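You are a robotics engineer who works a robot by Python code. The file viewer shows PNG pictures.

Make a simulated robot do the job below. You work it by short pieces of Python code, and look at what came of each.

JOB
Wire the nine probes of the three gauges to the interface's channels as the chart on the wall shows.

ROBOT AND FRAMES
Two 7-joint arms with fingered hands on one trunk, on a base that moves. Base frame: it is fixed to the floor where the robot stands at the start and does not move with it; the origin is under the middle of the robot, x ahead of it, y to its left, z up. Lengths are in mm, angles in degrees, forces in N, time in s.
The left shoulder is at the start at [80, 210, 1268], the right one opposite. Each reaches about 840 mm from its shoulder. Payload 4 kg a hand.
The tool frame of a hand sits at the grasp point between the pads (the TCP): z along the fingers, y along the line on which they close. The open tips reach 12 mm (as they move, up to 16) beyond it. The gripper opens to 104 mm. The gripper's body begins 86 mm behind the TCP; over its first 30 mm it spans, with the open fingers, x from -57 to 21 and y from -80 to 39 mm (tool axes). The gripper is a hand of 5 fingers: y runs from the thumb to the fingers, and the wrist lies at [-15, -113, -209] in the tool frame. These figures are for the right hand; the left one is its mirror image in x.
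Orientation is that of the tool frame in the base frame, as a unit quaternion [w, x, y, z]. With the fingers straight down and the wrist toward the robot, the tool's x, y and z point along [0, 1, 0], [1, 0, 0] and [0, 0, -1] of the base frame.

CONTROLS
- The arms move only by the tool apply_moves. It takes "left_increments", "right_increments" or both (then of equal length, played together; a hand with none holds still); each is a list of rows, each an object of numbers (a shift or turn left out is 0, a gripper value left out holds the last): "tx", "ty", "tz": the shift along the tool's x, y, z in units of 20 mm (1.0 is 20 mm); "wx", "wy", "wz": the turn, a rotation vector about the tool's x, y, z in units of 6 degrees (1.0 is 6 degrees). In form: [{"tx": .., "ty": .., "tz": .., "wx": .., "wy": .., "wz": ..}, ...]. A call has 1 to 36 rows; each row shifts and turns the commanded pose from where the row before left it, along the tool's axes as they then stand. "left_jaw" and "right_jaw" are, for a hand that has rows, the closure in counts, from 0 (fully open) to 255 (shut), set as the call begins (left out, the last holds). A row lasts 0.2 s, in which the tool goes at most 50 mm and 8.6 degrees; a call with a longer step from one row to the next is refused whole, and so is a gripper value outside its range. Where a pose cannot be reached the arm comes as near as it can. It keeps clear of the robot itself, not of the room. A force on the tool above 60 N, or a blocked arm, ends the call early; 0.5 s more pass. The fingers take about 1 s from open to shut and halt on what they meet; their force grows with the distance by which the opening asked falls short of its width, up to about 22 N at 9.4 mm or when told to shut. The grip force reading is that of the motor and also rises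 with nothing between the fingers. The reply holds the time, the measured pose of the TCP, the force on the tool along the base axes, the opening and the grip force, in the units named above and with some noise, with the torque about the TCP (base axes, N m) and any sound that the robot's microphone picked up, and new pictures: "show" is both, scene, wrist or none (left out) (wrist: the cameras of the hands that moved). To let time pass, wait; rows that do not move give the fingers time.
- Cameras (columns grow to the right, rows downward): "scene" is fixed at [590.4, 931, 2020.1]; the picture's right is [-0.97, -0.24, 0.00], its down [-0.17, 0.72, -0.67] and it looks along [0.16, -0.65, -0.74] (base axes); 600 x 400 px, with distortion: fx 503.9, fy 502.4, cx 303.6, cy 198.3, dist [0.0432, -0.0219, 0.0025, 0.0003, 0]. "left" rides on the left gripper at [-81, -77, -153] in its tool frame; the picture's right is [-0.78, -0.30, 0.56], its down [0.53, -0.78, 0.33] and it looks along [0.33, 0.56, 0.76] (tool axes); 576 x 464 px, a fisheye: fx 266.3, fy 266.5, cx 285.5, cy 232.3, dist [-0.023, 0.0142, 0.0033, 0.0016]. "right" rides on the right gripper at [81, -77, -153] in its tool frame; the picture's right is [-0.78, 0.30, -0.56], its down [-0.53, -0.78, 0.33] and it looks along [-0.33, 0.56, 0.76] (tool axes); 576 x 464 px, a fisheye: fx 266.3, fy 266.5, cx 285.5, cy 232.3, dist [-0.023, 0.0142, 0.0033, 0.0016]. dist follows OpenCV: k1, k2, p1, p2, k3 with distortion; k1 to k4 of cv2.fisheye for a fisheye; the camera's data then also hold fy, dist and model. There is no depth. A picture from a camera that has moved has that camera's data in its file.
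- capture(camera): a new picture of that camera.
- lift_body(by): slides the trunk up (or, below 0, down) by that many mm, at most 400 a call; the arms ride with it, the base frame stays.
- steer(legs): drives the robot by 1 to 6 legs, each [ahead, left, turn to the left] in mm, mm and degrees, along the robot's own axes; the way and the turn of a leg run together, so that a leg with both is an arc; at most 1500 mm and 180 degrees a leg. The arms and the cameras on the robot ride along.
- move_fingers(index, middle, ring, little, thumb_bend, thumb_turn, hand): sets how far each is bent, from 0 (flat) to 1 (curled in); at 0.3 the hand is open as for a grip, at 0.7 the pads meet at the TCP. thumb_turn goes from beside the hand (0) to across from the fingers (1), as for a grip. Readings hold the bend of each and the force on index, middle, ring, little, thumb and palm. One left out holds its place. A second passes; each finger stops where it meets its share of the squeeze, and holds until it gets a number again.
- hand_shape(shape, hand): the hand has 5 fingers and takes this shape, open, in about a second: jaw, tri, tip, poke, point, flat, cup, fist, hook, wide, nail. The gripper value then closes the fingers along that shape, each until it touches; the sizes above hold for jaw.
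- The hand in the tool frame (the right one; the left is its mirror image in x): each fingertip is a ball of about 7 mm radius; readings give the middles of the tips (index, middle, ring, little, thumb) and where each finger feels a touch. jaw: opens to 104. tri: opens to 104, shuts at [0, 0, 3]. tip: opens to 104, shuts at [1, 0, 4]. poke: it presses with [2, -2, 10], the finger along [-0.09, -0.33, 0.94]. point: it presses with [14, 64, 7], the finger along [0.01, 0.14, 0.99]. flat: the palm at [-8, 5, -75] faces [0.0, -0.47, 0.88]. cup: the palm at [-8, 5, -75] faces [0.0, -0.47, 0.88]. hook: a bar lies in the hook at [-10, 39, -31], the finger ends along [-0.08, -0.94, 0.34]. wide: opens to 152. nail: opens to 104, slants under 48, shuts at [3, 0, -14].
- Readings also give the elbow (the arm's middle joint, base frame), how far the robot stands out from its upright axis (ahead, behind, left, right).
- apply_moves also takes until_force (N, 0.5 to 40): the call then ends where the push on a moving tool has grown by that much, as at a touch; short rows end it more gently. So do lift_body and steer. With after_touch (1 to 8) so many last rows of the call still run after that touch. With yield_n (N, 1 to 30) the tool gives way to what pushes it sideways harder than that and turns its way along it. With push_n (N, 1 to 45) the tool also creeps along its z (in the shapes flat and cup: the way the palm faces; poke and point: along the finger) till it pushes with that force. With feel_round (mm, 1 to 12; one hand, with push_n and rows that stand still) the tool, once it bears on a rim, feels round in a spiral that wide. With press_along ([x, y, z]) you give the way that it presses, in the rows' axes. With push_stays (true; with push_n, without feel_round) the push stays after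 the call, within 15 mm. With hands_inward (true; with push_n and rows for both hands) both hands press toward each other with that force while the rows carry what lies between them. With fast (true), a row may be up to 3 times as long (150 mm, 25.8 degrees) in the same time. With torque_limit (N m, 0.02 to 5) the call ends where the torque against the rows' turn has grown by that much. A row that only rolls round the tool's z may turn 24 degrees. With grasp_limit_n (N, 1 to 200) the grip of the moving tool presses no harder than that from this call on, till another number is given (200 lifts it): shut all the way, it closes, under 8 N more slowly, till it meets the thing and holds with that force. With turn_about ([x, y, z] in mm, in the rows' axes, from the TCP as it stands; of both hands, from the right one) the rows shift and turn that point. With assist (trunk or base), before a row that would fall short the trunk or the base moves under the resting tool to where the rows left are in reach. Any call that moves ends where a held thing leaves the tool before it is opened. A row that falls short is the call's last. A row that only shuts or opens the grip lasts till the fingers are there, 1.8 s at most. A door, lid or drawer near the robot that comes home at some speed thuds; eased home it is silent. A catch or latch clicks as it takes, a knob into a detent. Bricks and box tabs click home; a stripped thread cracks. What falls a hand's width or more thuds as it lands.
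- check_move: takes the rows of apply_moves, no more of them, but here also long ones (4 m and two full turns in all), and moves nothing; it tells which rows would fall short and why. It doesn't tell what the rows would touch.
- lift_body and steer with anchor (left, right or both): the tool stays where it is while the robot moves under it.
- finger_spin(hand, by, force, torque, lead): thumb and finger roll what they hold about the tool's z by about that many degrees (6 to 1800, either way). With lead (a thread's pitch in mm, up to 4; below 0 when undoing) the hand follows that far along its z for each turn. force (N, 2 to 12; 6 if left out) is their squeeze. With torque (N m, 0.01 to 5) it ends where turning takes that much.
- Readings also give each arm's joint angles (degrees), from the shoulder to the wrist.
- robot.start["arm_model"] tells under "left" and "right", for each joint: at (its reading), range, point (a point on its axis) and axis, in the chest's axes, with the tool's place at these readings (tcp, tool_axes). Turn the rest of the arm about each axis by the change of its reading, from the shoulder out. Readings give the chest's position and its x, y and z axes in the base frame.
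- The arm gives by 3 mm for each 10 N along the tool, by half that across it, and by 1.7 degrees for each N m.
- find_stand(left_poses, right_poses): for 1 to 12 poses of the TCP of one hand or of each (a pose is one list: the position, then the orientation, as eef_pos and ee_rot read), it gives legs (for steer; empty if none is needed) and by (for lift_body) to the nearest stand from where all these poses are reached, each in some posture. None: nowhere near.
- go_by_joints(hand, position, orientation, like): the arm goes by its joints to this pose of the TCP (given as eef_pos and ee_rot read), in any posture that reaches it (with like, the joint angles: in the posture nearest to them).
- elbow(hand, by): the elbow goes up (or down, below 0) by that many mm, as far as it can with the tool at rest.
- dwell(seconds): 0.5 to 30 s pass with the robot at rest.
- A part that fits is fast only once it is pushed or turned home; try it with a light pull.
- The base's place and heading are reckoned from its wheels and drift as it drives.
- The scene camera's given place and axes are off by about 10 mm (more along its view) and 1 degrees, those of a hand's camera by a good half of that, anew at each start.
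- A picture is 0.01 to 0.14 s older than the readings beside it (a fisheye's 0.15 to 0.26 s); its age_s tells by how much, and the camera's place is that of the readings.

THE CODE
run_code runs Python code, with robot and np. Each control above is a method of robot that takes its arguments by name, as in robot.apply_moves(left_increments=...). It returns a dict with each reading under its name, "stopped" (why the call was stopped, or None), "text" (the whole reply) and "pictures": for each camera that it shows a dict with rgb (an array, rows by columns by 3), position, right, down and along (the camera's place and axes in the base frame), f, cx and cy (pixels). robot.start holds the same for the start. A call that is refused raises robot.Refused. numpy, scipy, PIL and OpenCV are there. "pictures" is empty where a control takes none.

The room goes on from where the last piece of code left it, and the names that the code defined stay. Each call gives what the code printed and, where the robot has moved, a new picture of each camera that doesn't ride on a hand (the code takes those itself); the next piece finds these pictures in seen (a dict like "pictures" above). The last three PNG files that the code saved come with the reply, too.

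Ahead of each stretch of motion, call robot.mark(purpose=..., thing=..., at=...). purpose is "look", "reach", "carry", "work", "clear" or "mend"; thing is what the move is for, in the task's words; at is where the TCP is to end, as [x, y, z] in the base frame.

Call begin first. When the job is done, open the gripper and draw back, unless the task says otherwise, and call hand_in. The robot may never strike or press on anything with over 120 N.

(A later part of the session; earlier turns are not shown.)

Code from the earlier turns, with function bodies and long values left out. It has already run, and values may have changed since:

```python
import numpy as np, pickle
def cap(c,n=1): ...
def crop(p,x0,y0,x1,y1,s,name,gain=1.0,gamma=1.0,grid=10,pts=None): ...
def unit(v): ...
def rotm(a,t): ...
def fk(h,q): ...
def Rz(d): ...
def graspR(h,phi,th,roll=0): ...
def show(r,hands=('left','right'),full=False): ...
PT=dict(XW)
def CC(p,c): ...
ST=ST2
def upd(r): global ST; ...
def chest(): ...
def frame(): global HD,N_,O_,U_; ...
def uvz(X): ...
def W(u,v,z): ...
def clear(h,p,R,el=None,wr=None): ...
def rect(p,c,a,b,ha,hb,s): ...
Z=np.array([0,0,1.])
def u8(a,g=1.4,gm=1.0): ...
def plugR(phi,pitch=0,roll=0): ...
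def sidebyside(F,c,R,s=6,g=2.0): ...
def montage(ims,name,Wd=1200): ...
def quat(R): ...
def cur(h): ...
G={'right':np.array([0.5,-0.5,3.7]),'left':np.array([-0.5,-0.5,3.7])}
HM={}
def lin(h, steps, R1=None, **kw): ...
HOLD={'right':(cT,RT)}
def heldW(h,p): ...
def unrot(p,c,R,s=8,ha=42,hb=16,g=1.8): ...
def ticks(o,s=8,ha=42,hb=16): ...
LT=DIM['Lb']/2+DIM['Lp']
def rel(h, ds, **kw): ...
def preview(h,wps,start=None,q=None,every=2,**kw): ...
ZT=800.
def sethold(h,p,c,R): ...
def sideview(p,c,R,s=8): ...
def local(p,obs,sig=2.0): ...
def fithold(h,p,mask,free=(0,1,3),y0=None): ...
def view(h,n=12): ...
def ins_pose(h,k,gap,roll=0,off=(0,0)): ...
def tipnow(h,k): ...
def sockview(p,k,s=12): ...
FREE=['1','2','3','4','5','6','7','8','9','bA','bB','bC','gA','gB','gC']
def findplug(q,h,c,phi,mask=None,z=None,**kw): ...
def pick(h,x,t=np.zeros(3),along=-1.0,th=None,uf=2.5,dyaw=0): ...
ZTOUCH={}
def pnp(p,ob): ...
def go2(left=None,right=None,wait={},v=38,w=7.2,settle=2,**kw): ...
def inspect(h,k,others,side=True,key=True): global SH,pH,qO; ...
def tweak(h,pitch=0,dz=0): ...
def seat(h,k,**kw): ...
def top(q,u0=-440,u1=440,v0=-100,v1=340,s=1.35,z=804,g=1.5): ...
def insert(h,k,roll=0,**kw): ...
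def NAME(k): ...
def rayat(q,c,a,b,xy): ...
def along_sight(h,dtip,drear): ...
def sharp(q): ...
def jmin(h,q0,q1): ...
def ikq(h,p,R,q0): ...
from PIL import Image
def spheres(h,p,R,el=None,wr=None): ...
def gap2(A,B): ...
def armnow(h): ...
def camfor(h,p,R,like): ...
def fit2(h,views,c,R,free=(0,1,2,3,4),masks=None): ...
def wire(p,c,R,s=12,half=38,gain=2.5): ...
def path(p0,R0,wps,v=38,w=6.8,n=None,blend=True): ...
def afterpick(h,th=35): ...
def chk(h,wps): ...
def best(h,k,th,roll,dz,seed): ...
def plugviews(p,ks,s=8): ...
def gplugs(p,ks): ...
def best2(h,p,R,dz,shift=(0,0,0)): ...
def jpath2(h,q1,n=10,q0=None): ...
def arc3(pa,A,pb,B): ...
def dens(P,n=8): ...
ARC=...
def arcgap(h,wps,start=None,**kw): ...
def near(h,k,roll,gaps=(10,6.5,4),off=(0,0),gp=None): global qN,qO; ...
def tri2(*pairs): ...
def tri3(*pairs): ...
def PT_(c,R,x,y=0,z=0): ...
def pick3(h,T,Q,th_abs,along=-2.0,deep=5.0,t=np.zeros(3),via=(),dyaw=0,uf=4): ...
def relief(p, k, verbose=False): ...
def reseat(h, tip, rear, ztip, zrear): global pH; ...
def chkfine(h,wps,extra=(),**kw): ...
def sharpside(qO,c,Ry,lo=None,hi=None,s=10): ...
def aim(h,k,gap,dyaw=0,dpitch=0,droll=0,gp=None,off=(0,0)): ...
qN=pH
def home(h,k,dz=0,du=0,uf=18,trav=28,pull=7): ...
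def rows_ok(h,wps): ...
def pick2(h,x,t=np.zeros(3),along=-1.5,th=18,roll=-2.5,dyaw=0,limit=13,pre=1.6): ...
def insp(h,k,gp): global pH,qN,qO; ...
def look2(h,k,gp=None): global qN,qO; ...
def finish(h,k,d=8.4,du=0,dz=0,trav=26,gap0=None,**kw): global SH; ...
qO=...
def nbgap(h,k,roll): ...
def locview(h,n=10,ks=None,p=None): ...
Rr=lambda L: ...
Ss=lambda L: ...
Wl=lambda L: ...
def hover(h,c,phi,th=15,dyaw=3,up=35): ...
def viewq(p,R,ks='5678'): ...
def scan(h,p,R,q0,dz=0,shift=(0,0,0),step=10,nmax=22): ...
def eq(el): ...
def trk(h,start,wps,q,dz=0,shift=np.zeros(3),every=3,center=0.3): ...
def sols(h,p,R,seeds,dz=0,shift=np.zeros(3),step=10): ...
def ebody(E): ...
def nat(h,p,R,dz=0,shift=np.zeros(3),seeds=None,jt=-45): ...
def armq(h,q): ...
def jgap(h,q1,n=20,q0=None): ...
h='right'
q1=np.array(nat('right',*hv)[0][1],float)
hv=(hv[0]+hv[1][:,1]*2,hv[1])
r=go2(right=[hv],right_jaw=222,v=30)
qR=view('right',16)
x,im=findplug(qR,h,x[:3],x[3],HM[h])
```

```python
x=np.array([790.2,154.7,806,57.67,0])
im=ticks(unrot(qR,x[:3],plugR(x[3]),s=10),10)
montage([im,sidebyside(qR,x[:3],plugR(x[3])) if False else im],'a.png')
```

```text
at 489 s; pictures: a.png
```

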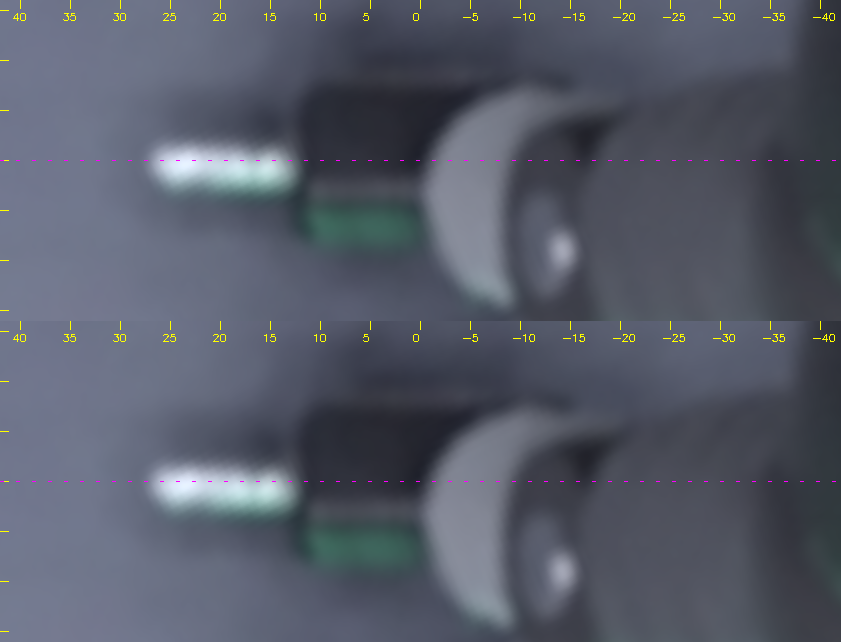

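```python
def pick2(h,x,t=np.zeros(3),along=-1.5,th=18,roll=-2.5,dyaw=0,limit=13,pre=1.6,jaw=None):
    R=graspR(h,x[3]+dyaw,th,roll); gp=np.array([x[0],x[1],ZT+8.7])+along*plugR(x[3])[:,0]-R@G[h]+t; p,_=cur(h); d0=p[2]-gp[2]
    ds=[d for d in (29,24,19,14,9,5,2.5,1.2,0,-1,-2,-3,-4,-5,-6) if d<d0-2.5]
    r=lin(h,[gp+Z*d for d in ds],R,until_force=2.5,**({h+'_jaw':jaw} if jaw else {}))
    z=cur(h)[0][2]; print('   touch height over aim',z-gp[2],r[h+'_finger forces'],r[h+'_fingertips'][0],r[h+'_fingertips'][4])
    if z-gp[2]>3.8 or not r['stopped']: print('stopped high / no touch'); return None
    r=rel(h,[(0,0,-pre*0.75),(0,0,-pre*0.25)]+[(0,0,0)]*5,**{h+'_jaw':255,'grasp_limit_n':limit}); print('   touch',r.get(h+'_touch'),'tips',r[h+'_fingertips'][0],r[h+'_fingertips'][4]); ZTOUCH[h]=cur(h)[0][2]
    im=afterpick(h,th); p=view(h); c,R=fithold(h,p,HM[h+'C']); sethold(h,p['src'],c,R); return ticks(unrot(p,c,R,s=10),10)
x[:3]+=0.8*plugR(x[3])[:,1]
im=pick2(h,x,th=15,along=-1.5,dyaw=3,jaw=213)
if im is not None: montage([im],'a.png'); print(HOLD[h])
```

```text
t 491.7 stopped stopped in row 9 (right hand): the force on the tool changed by as much as was asked; the commanded pose now lies on the row's line, as far along as the tool got
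right pos [787.0, 151.5, 813.4] F [0.4, 0.0, -0.1] w 15.4 gf 0.0 ff [0.1, 0.0, 0.0, 0.1, 0.0, 0.1] q [-43.4, -2.7, -28.0, 68.0, -48.0, -62.8, 119.8] elb [525.5, -101.2, 1112.9]
   tcp [788.18 151.72 813.06] last aim [788.32 152.43 806.16]
   touch height over aim 0.8921180969921352 [0.1, 0.0, 0.0, 0.1, 0.0, 0.1] [0.8, 15.0, 3.5] [0.6, -15.3, 3.2]
t 493.3 stopped None
right pos [786.9, 152.6, 813.7] F [-1.3, 0.6, 1.9] w 8.6 gf 13.0 ff [11.8, 0.1, 0.0, 0.1, 13.7, 0.0] q [-43.4, -2.6, -28.0, 67.7, -48.0, -62.6, 120.0] elb [525.5, -101.2, 1112.9]
   F n,u,z [-1.36  0.44  1.9 ] tcp [ 77.99 213.27 813.25] []
   touch [[0.9, 6.6, 3.9], None, None, None, [-1.1, -8.1, 4.3]] tips [1.2, 10.0, 4.1] [0.5, -11.9, 2.6]
hold [0.39 1.02 6.36] [ 0.96 -0.1   0.25]
hold change [ 1.32  1.26  0.   -4.31  0.    0.  ]
hold [ 1.54 -0.37  6.61] [ 0.97 -0.03  0.26]
(array([ 1.54, -0.37,  6.61]), array([[ 0.97, -0.02,  0.26],
       [-0.03, -1.  ,  0.04],
       [ 0.26, -0.05, -0.97]]))
at 493 s; pictures: scene, a.png
```

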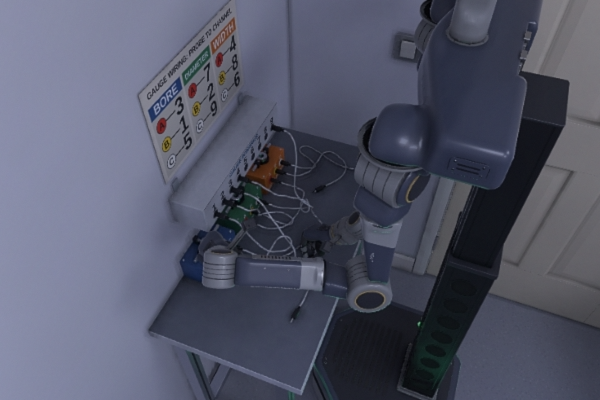

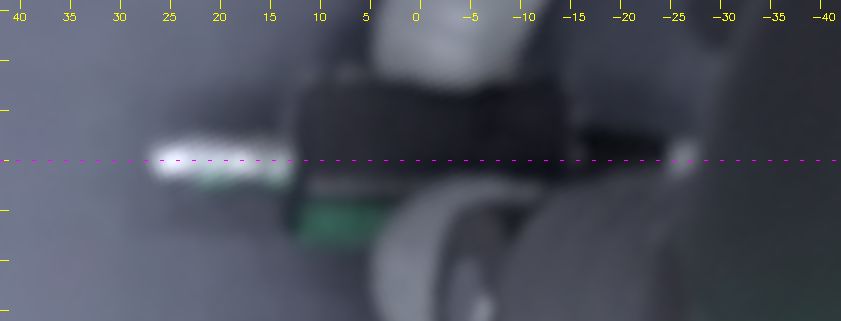

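```python
SH=np.zeros(3); k='7'; pi=ins_pose(h,k,14,14); tp,tR=cur(h)
wp=[(tp+Z*30-N_*6,tR),(W(45,240,910),graspR(h,48,15,0)),(W(-40,205,1015),graspR(h,18,15,7)),(pi[0]-N_*55+Z*10,pi[1]),pi]
print(arcgap(h,wp),chkfine(h,wp,[(pi[0]+N_*38,pi[1])],v=34,w=6.5)); preview(h,wp,v=34,w=6.5,every=3);
```

```text
{'L1': 74, 'L2': 70, 'M3': 48, 'M5': 57, 'M4': 97, 'M2': 52} (17, 'every row is in reach')
[ 78. 216. 828.] [-42.  -3. -29.  71. -47. -64. 117.] 0.0 [ 520. -104. 1113.] (17, 'table', 0)
[ 46. 240. 908.] [-38. -10. -33.  92. -45. -83. 115.] 0.0 [ 491. -120. 1118.] (96, 'table', 0)
[ -5. 225. 980.] [-27. -11. -35. 108. -42. -98. 113.] 0.0 [ 478. -112. 1120.] (167, 'table', 0)
[ -53.  192. 1024.] [ -16.   -5.  -34.  114.  -37. -110.  113.] 0.0 [ 501.  -95. 1114.] (174, 'iface', 1)
[ -88.  114. 1044.] [ -70.   13.   40.  106.  -41. -112.  107.] 0.0 [ 555.  -26. 1115.] (105, 'iface', 0)
[ -90.   44. 1035.] [ -61.   26.   45.   91.  -48. -102.  102.] 0.0 [ 603.   27. 1136.] (36, 'iface', 0)
every row is in reach
at 493 s; pictures: scene
```

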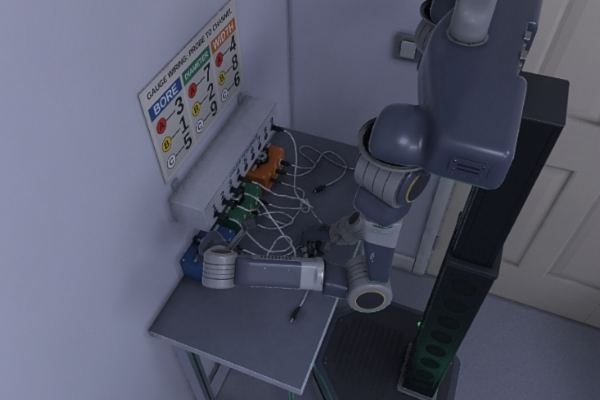

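```python
robot.mark(purpose='carry',thing='diameter gauge probe A lead: plug to channel 7',at=(pi[0]+N_*27).tolist())
r=go2(right=wp,v=34,w=6.5,settle=3)
KS=['5','6','8']
insp(h,k,['gB','gC','oA']); Image.fromarray(u8(qO['rgb'],1.2,0.9)).resize((1152,928),Image.BICUBIC).save('b.png')
```

```text
t 497.3 stopped None
right pos [935.0, -35.2, 1033.9] F [0.6, 0.4, -0.3] w 6.7 gf 6.1 ff [5.2, 0.1, 0.0, 0.0, 5.3, 0.0] q [-33.6, 19.6, 7.5, 92.0, -33.3, -109.3, 111.8] elb [617.9, -37.2, 1123.0]
    [] rows 19
   err right [ 2.09  1.56 -1.6 ] [-0.25 -0.27  0.29]
hold change [-0.06  0.2   0.   -5.97  0.    0.  ]
hold [ 1.48 -0.57  6.59] [0.96 0.07 0.26]
tip [-0.62 12.39 -2.07] [0.2, 11.5, 4.4] [1.3, -11.9, 3.1]
left ['5', '6', '8'] local shift n,u,z [ 0.43  0.58 -1.11] res [ 0.03  0.03 -0.02  0.01  0.   -0.08]
{'gB': (2.0, 1.2), 'gC': (2.0, 0.5), 'oA': (1.2, 0.9)}
hole in side picture at 38.4 2.3  model tip z -0.5
at 498 s; pictures: scene, a.png, b.png
```

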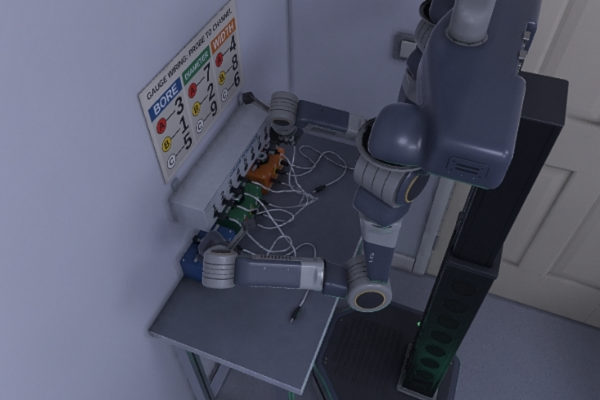

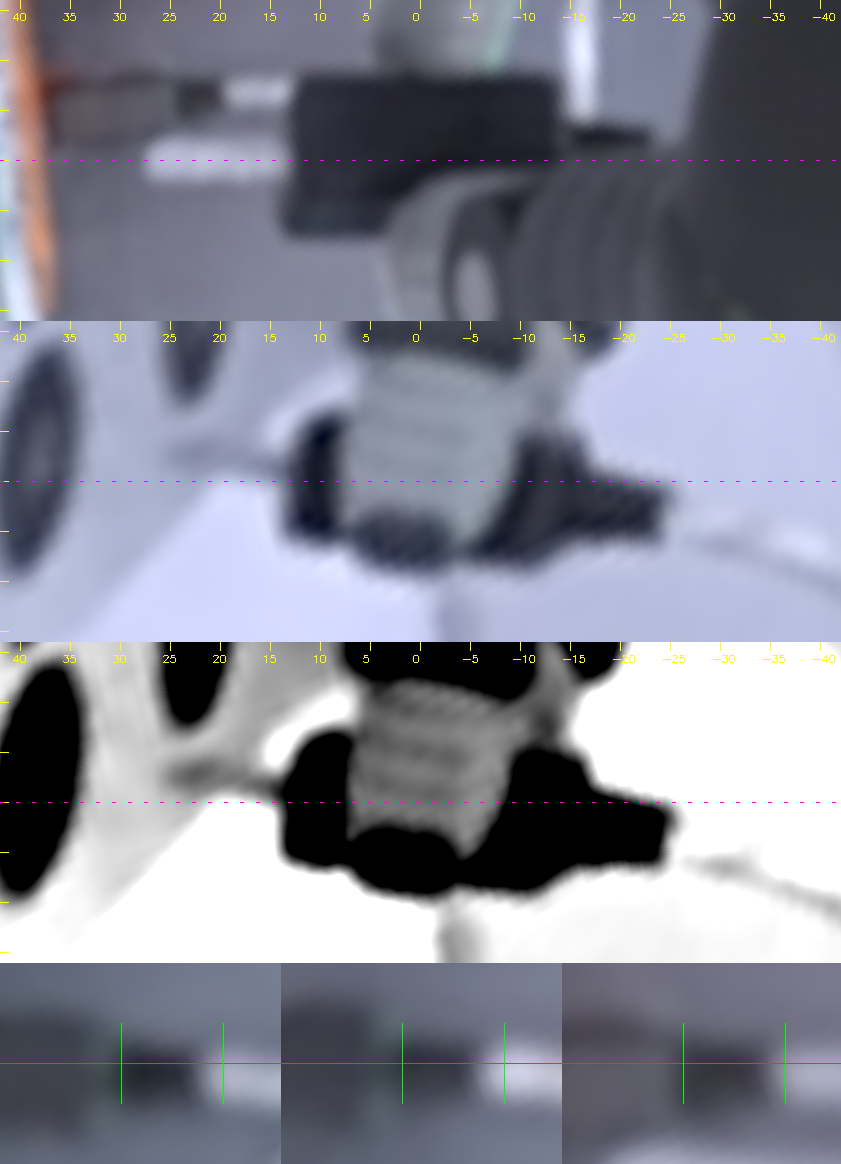

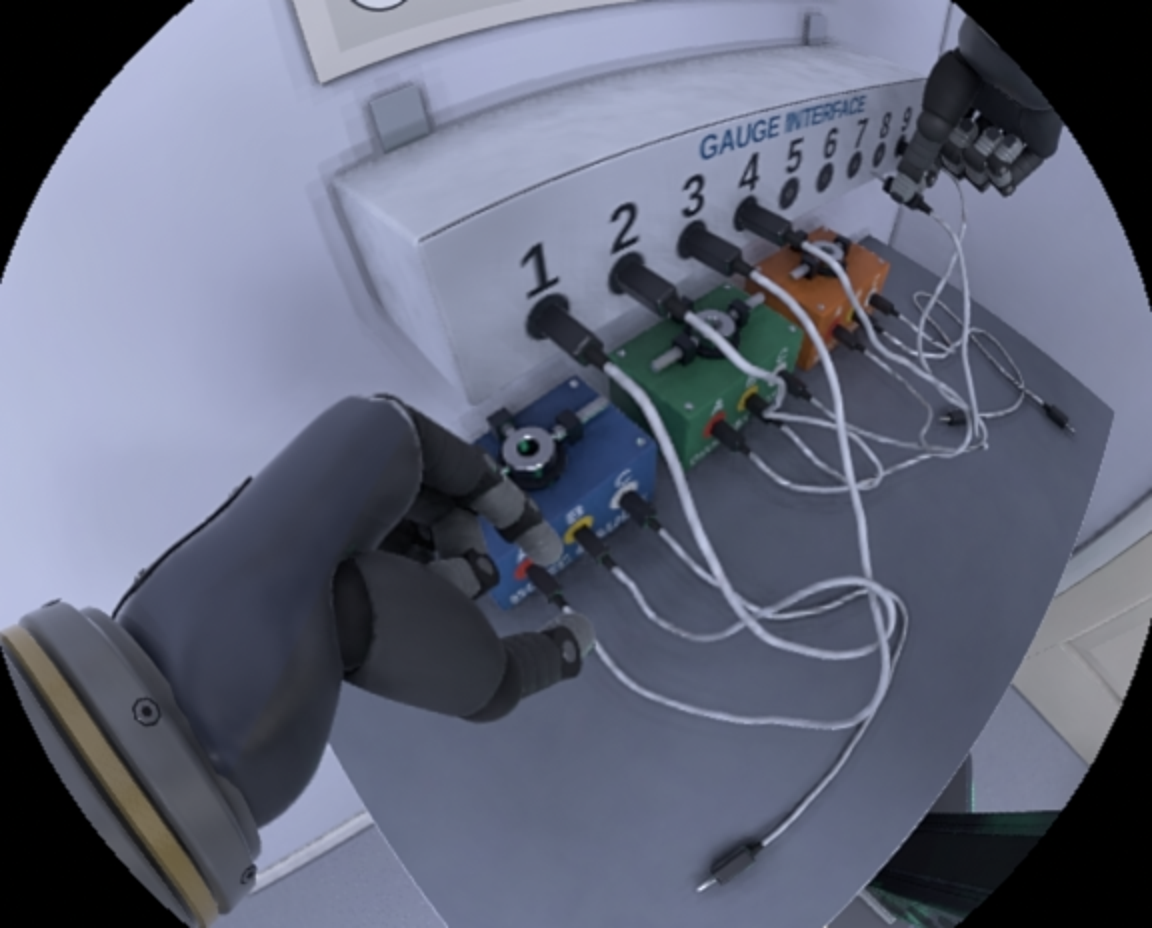

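```python
def reseat2(h,tip,rear,stip,srear,SH0):
    # tip, rear: (along, across) in the own picture; stip, srear: (along, height) in the side picture, both drawn with the offset SH0
    c,R=heldW(h,qN['src']); a=dict(qN); a['position']=qN['position']-SH; out=[]
    for (x0,y0),(x1,z1) in ((tip,stip),(rear,srear)):
        out.append(tri3((a,c+R@np.array([x0,y0,0.])-SH),(qO,c-SH0+N_*x1+Z*z1))+SH)
    ax=unit(out[0]-out[1]); b=unit(np.cross(R[:,2],ax)); mid=(out[0]+out[1])/2-ax*1.75
    print('len',np.linalg.norm(out[0]-out[1]),'axis n,u,z',np.array([N_,U_,Z])@ax); return mid,np.array([ax,b,np.cross(ax,b)]).T
SH=1.5*N_+0.9*U_
m,Rm=reseat2(h,(27.3,0),(-23.5,0),(26.0,3.0),(-24.8,-2.8),np.zeros(3))
c,R=heldW(h,qN['src']); print(np.array([N_,U_,Z])@(m-c), np.array([N_,U_,Z])@R[:,0])
montage([sharpside(qO,c,plugR(HD),s=10)],'a.png')
```

```text
[ -89.17   12.82 1029.79] res [np.float64(0.6), np.float64(0.6)]
[ -85.39   64.59 1025.53] res [np.float64(0.4), np.float64(0.4)]
len 52.08379702878887 axis n,u,z [ 0.99 -0.07  0.08]
[ 0.25  0.19 -0.19] [ 1.   -0.1  -0.02]
at 498 s; pictures: a.png
```

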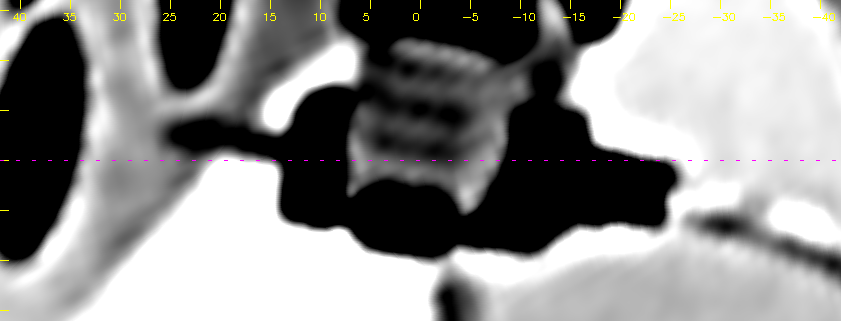

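```python
sethold(h,qN['src'],m,Rm)
p0,R0=cur(h); R1=Rz(4.5)@rotm(U_,np.radians(4))@R0; cT,RT=HOLD[h]; print(clear(h,PT[k]+SH+N_*18-R1@(cT+RT[:,0]*LT),R1))
aim(h,k,4.5,dyaw=4.5,dpitch=-4,gp=['gB','gC','oA'])
```

```text
hold [ 1.65 -0.72  6.87] [0.99 0.03 0.17]
(0, 'iface', 1)
t 498.7 stopped None
right pos [944.7, -38.0, 1036.8] F [-0.4, -0.7, -0.6] w 6.7 gf 5.8 ff [5.3, 0.0, 0.0, 0.0, 5.3, 0.0] q [-31.3, 22.7, 7.6, 89.6, -32.3, -109.9, 104.3] elb [633.8, -36.1, 1126.3]
tip [-0.55  4.82  0.48] [0.2, 11.5, 4.4] [1.3, -11.9, 3.1]
left ['5', '6', '8'] local shift n,u,z [ 0.33  0.48 -0.92] res [ 0.03  0.01 -0.03  0.02  0.01 -0.06]
{'gB': (1.2, 0.0), 'gC': (1.2, -0.3), 'oA': (0.5, 0.8)}
hole in side picture at 32.1 -0.4  model tip z 0.3
at 499 s; pictures: scene, a.png
```

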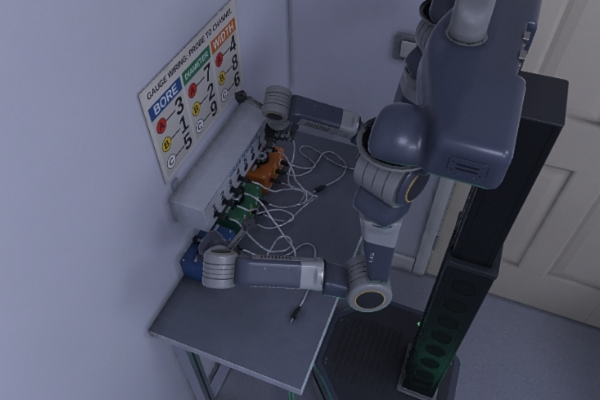

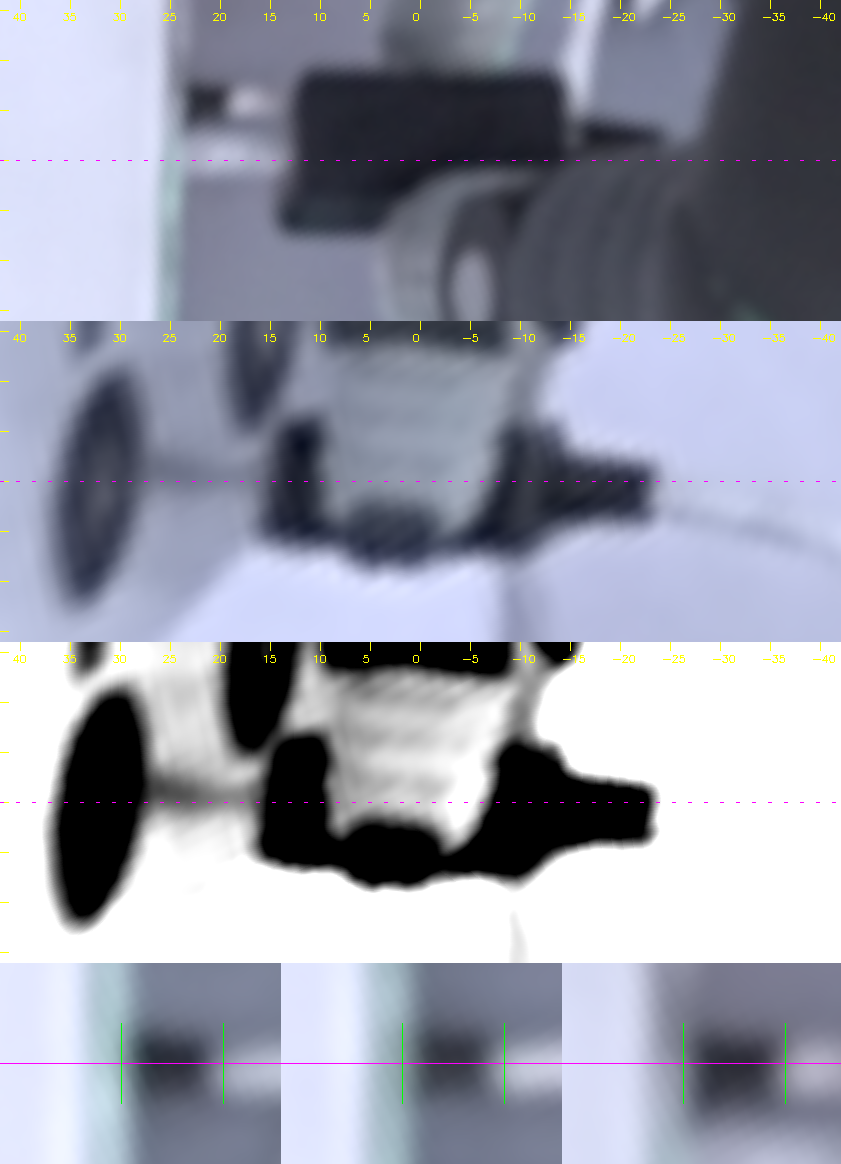

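```python
def finish(h,k,d=8.4,du=0,dz=0,trav=26,gap0=None,du2=0):
    global SH
    if gap0 is not None: SH=SH+N_*(gap0-tipnow(h,k)[1])
    o='left' if h=='right' else 'right'
    n=int(round(d/1.4)); ds=[(d/n,du if i==0 else 0,dz if i==0 else 0) for i in range(n)]
    r=rel(h,ds,until_force=3.5); g=tipnow(h,k)[1]; print('gap',g,r[h+'_fingertips'][0],r[h+'_fingertips'][4]); p=view(h,8); ims=[sockview(p,k,10)]
    if g<-2.0 or not r['stopped']:
        ok,im=seat(h,k,trav=trav,pull=8,du=du2); ims.append(im); print(ST[h+'_fingertips'][0],ST[h+'_fingertips'][4])
        if ok and k in FREE: FREE.remove(k)
    else: ok=False; print('NOT IN')
    qo=view(o,12); qo['position']=qo['position']-qO['t']; ims.append(sideview(qo,PT[k]-N_*13.3,plugR(HD),10))
    montage(ims,'a.png'); return ok
robot.mark(purpose='work',thing='diameter gauge probe A lead: plug into channel 7',at=(cur(h)[0]+N_*17).tolist())
ok=finish(h,k,10.0,du=0.6,dz=-0.7,gap0=4.0,trav=24,du2=0.8); print(ok)
```

```text
t 500.7 stopped None
right pos [953.6, -38.1, 1034.8] F [-3.3, 0.7, -0.1] w 8.9 gf 12.7 ff [8.2, 0.1, 0.0, 0.1, 8.4, 0.0] q [-30.7, 24.1, 7.8, 87.2, -32.3, -108.9, 104.2] elb [638.5, -34.0, 1130.9]
   F n,u,z [-3.36  0.29 -0.1 ] tcp [ -90.5    24.31 1034.9 ] []
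gap -4.756197393340655 [0.2, 11.5, 4.4] [-0.9, -12.0, 3.3]
t 504.5 stopped None
right pos [967.4, -39.2, 1034.6] F [-11.6, 2.0, 2.6] w 6.8 gf 21.9 ff [19.4, 0.1, 0.0, 0.0, 21.7, 0.0] q [-29.6, 27.2, 8.0, 83.0, -32.5, -108.0, 103.7] elb [651.4, -30.6, 1136.6]
   F n,u,z [-11.76   0.57   2.6 ] tcp [ -88.88   11.88 1035.46] []
   tip [  0.67 -17.14   0.01] [-12.36, 2.4, 1.91]
NO SNAP
[0.2, 11.5, 4.4] [-8.9, -10.9, 1.0]
False
at 505 s; pictures: scene, a.png
```

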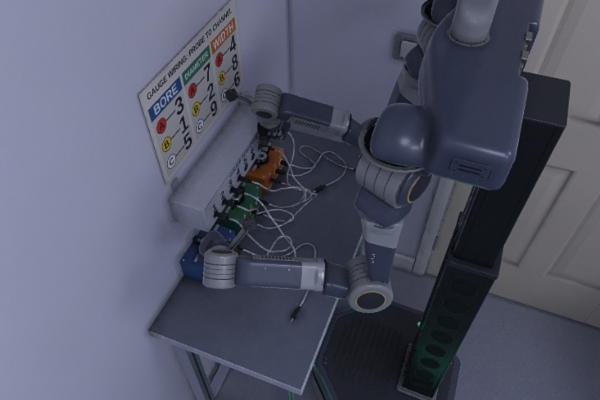

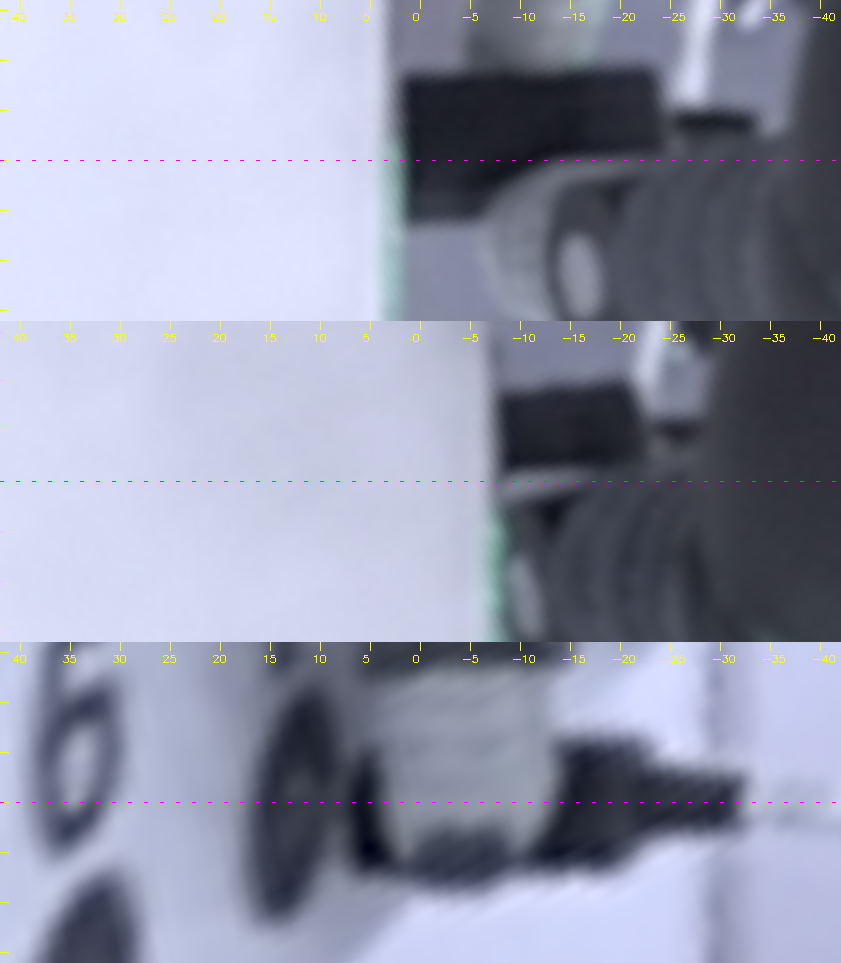

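```python
robot.mark(purpose='mend',thing='diameter gauge probe A lead: take the plug farther back to press it into channel 7',at=(cur(h)[0]-N_*13).tolist())
r=rel(h,[(-1,0,0),(-1,0,0),(-6.5,0.2,0),(-6.5,0,0),(0,0,0),(0,0,0)],right_jaw=207)
print(r['right_fingertips'][0],r['right_fingertips'][4])
p=view(h,8); qo=view('left',16); qo['position']=qo['position']-qO['t']
montage([sockview(p,k,10),sideview(qo,PT[k]-N_*13.3,plugR(HD),10),gplugs(p,['gB','gC','oA'])],'a.png')
```

```text
t 506.2 stopped None
right pos [958.2, -37.1, 1035.4] F [0.0, 0.7, 0.2] w 20.2 gf 0.2 ff [0.0, 0.0, 0.0, 0.1, 0.0, 0.0] q [-30.6, 24.7, 7.8, 86.6, -32.4, -108.8, 104.0] elb [642.4, -33.6, 1131.1]
   F n,u,z [-0.09  0.69  0.2 ] tcp [ -90.42   20.91 1035.01] []
[0.8, 16.7, 4.0] [-0.4, -17.6, 3.2]
at 506 s; pictures: scene, a.png
```

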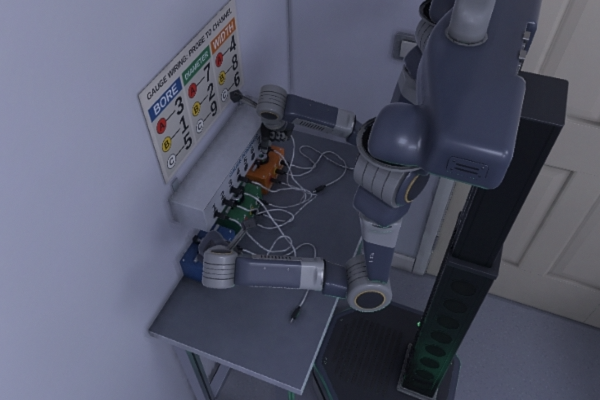

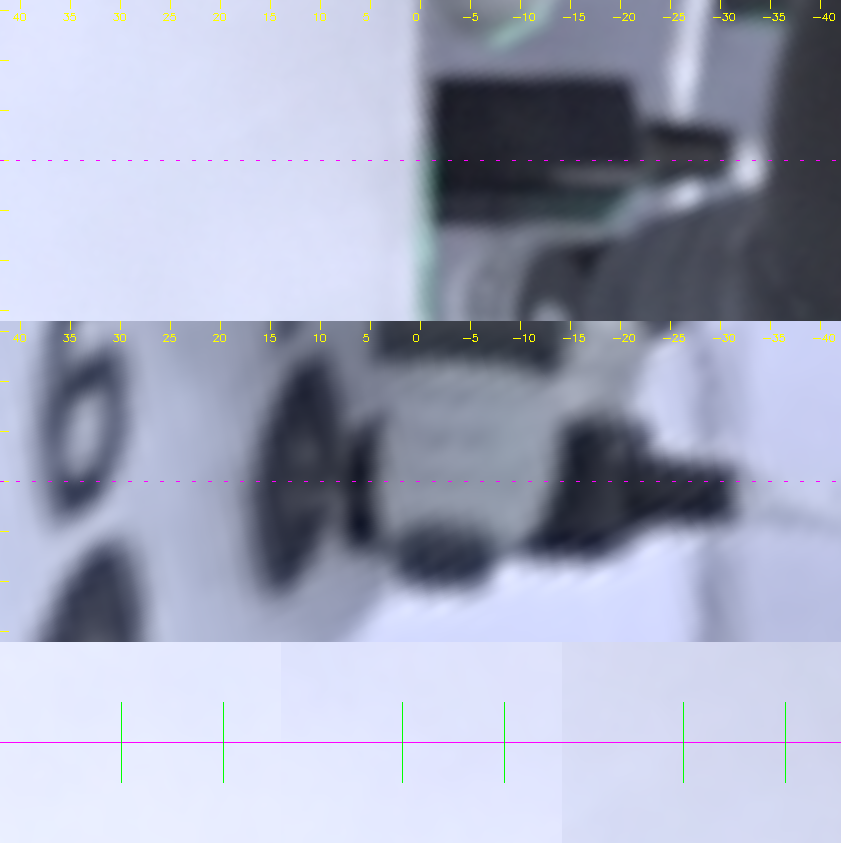

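```python
r=rel(h,[(-2.6,0.9,0),(0,0,0)])
r=rel(h,[(0,0,0)]*4+[(0,1.5,0),(0,2,0),(0,0,0),(0,0,0),(0,0,0)],right_jaw=255,grasp_limit_n=200)
print(r['right_fingertips'][0],r['right_fingertips'][4],r['right_touch'],r['right_wrist_torque'],np.array([N_,U_,Z])@r['right_mean force'])
p=view(h,8); qo=view('left',16); qo['position']=qo['position']-qO['t']
montage([sockview(p,k,10),sideview(qo,PT[k]-N_*13.3,plugR(HD),10)],'a.png')
```

```text
t 507.1 stopped None
right pos [954.2, -37.0, 1034.0] F [0.1, 0.3, -0.8] w 20.2 gf 0.0 ff [0.1, 0.0, 0.0, 0.0, 0.1, 0.0] q [-30.9, 24.3, 7.7, 87.2, -32.4, -109.1, 104.3] elb [640.7, -34.3, 1131.9]
   F n,u,z [ 0.06  0.31 -0.8 ] tcp [ -89.52   25.17 1036.73] []
t 509.6 stopped None
right pos [954.5, -34.8, 1034.5] F [-2.4, -2.5, 0.1] w 9.5 gf 22.0 ff [22.0, 0.2, 0.1, 0.0, 19.0, 0.1] q [-31.2, 24.7, 7.6, 86.5, -32.5, -109.4, 104.9] elb [640.5, -32.9, 1131.9]
   F n,u,z [-2.08 -2.77  0.1 ] tcp [ -87.31   24.5  1034.77] []
[1.1, 11.9, 3.8] [0.6, -9.9, 0.8] [[1.8, 7.4, 2.8], None, None, None, [-0.4, -4.7, 2.4]] [-0.02, 0.03, -0.13] [-2.05 -2.92 -0.23]
at 510 s; pictures: scene, a.png
```

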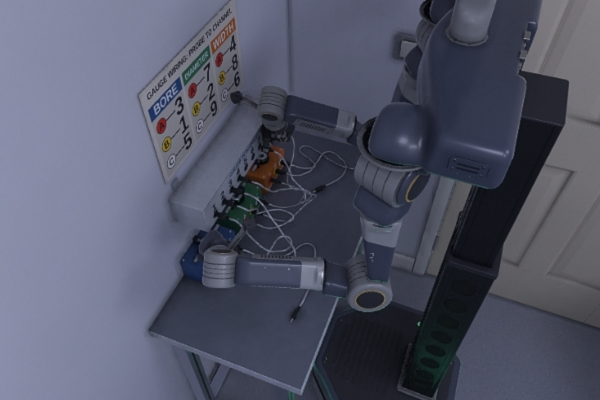

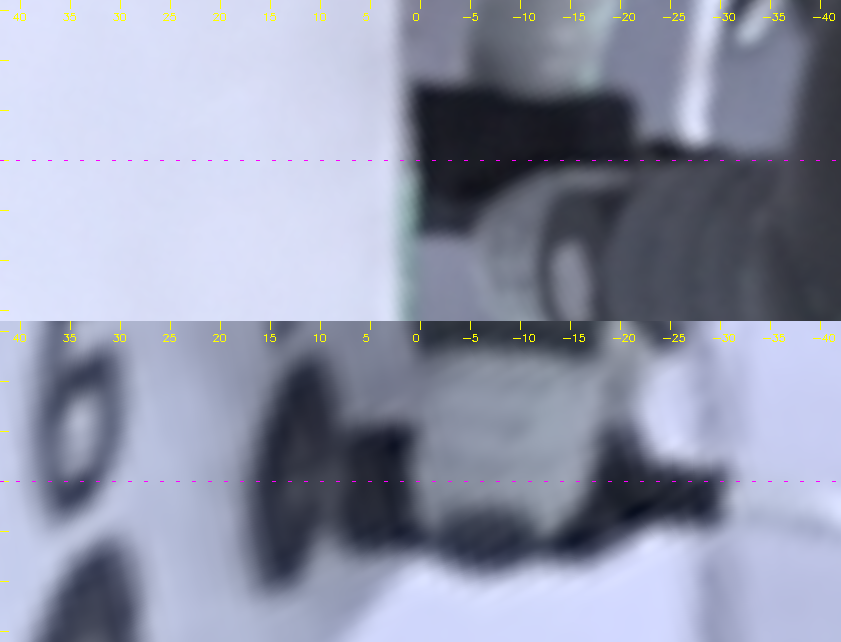

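```python
robot.mark(purpose='work',thing='diameter gauge probe A lead: press the plug home in channel 7',at=(cur(h)[0]+N_*7).tolist())
ok,im=seat(h,k,trav=22,pull=10,du=0)
print(ST['right_fingertips'][0],ST['right_fingertips'][4],ST['right_wrist_torque'],np.array([N_,U_,Z])@ST['right_mean force'])
qo=view('left',16); qo['position']=qo['position']-qO['t']
montage([im,sideview(qo,PT[k]-N_*13.3,plugR(HD),10),sideview(qo,PT['4']-N_*13.3,plugR(HD),10)],'a.png')
```

```text
t 513.3 stopped None
right pos [965.5, -36.4, 1035.1] F [-5.9, -2.5, -0.1] w 9.4 gf 21.6 ff [21.6, 0.0, 0.0, 0.1, 19.0, 0.0] q [-30.4, 26.6, 7.8, 84.0, -32.6, -108.6, 104.4] elb [651.9, -26.0, 1134.7]
   F n,u,z [-5.55 -3.2  -0.1 ] tcp [ -86.68   14.14 1036.2 ] ['heard: snap']
   tip [  2.88 -14.91   0.96] [-6.7, -1.98, 0.99]
t 514.2 stopped None
right pos [963.6, -36.2, 1036.0] F [2.2, -3.5, -2.6] w 9.4 gf 21.5 ff [22.1, 0.1, 0.0, 0.0, 18.8, 0.0] q [-30.7, 26.0, 7.7, 85.1, -32.6, -108.8, 104.6] elb [647.5, -28.5, 1130.8]
   F n,u,z [ 2.61 -3.21 -2.6 ] tcp [ -86.13   14.84 1035.51] []
SNAP
[1.4, 12.5, 4.0] [-2.1, -8.8, 2.0] [-0.01, 0.03, -0.08] [ 1.68 -3.27 -1.27]
at 514 s; pictures: scene, a.png
```

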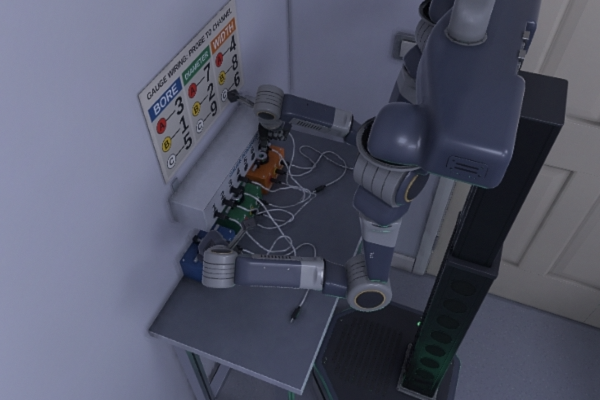

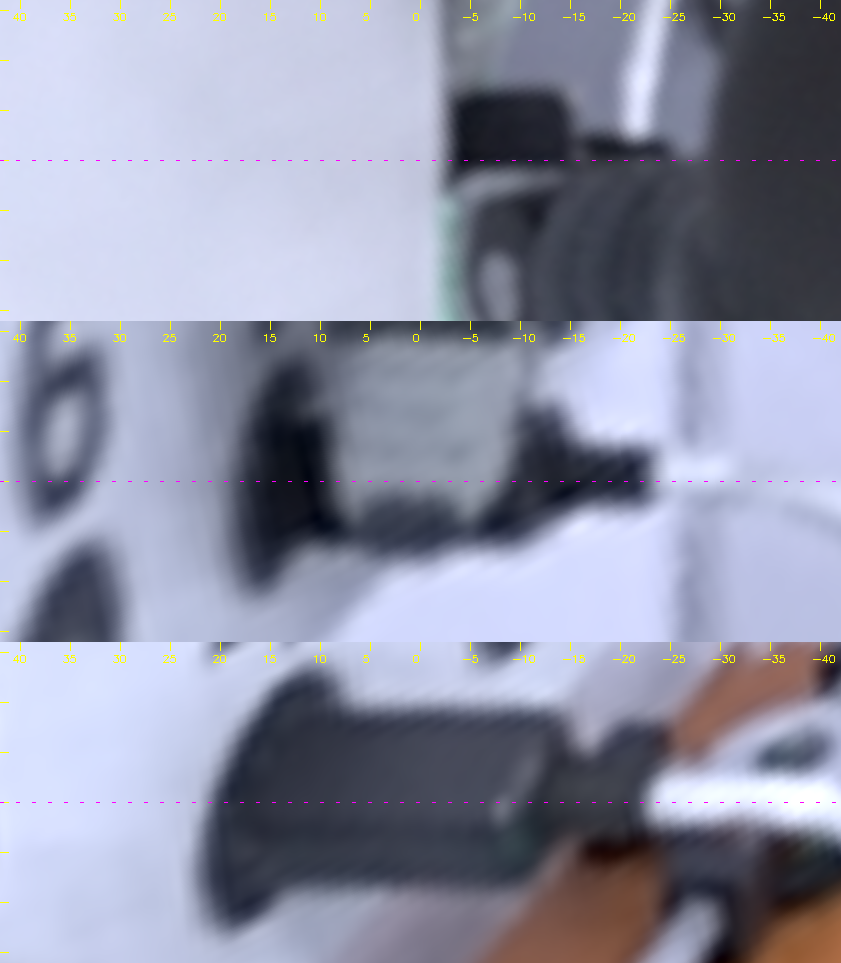

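```python
FREE.remove('7'); print(FREE)
qL=locview('left',24,ks=['5','6']); pS=cap('scene',16); qS=CC(pS,'scene')
x1,i1=findplug(qL,'left',W(255,242,806),75,HM['left']); 
montage([i1],'a.png'); crop(qL,250,60,576,464,3,'b.png',gain=1.2,grid=20); crop(qS,180,120,390,340,5,'c.png',gain=2.0,grid=10)
tp,tR=cur(h); hv=hover(h,x1[:3],x1[3],up=45)
wp=[(tp-N_*14-tR[:,2]*26,tR),(W(-50,150,1065),graspR(h,10,14,9)),(W(90,275,1010),graspR(h,45,15,2)),(W(225,290,900),graspR(h,72,15,-2.5)),hv]
print(arcgap(h,wp),arcgap(h,[hover(h,x1[:3],x1[3],up=0)],start=hv)); q=preview(h,wp,every=3); print(gap2(armnow('left'),armq('right',q)))
```

```text
['5', '6', '8']
left ['5', '6'] local shift n,u,z [1.21 0.79 0.  ] res [ 0.06 -0.01 -0.04  0.01]
  span front-rear 34.0
plug [786.2  323.43 806.    52.88] [247.56 235.55 806.  ]
{'L1': 34, 'L2': 65, 'M3': 61, 'M5': 112, 'M4': 182, 'M2': 165} {'L1': 32, 'L2': 68, 'M3': 216, 'M5': 220, 'M4': 197, 'M2': 181}
[ -90.   24. 1052.] [ -33.   26.   10.   88.  -34. -111.  102.] 0.0 [ 649.  -26. 1134.] (14, 'iface', 1)
[ -66.  121. 1065.] [ -74.   14.   40.  109.  -42. -113.   97.] 0.0 [ 557.  -22. 1116.] (106, 'iface', 1)
[ -27.  183. 1061.] [-105.    6.   54.  115.  -41. -113.  103.] 11.0 [ 527.  -62. 1112.] (162, 'iface', 1)
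[  -2.  214. 1053.] [  35.   -8.  -95.  115.  -46. -112.  104.] 0.1 [ 501.  -65. 1114.] (189, 'iface', 1)
[  84.  274. 1013.] [ 22. -24. -89. 103. -61. -94. 101.] 0.0 [ 431.  -37. 1137.] (200, 'table', 0)
[183. 286. 946.] [ 37. -31. -96.  80. -70. -71.  99.] 0.0 [ 421.   15. 1155.] (134, 'table', 0)
[237. 276. 879.] [  56.  -37. -101.   53.  -86.  -58.  111.] 0.0 [ 447.   73. 1171.] (68, 'table', 0)
[247. 241. 857.] [  72.  -42. -105.   36.  -98.  -59.  124.] 0.0 [ 491.  113. 1187.] (46, 'table', 0)
right hand would fall short: row 6, 7 (row 6: joint 1, 6 at its end (1 is at the shoulder); short by 13.0 mm and 2.0 degrees; the last pose is in reach with the trunk moved by 50.0 mm; with assist the robot looks for a place from which the rows are in reach)
-25.153213743202144
at 514 s; pictures: scene, a.png, b.png, c.png
```

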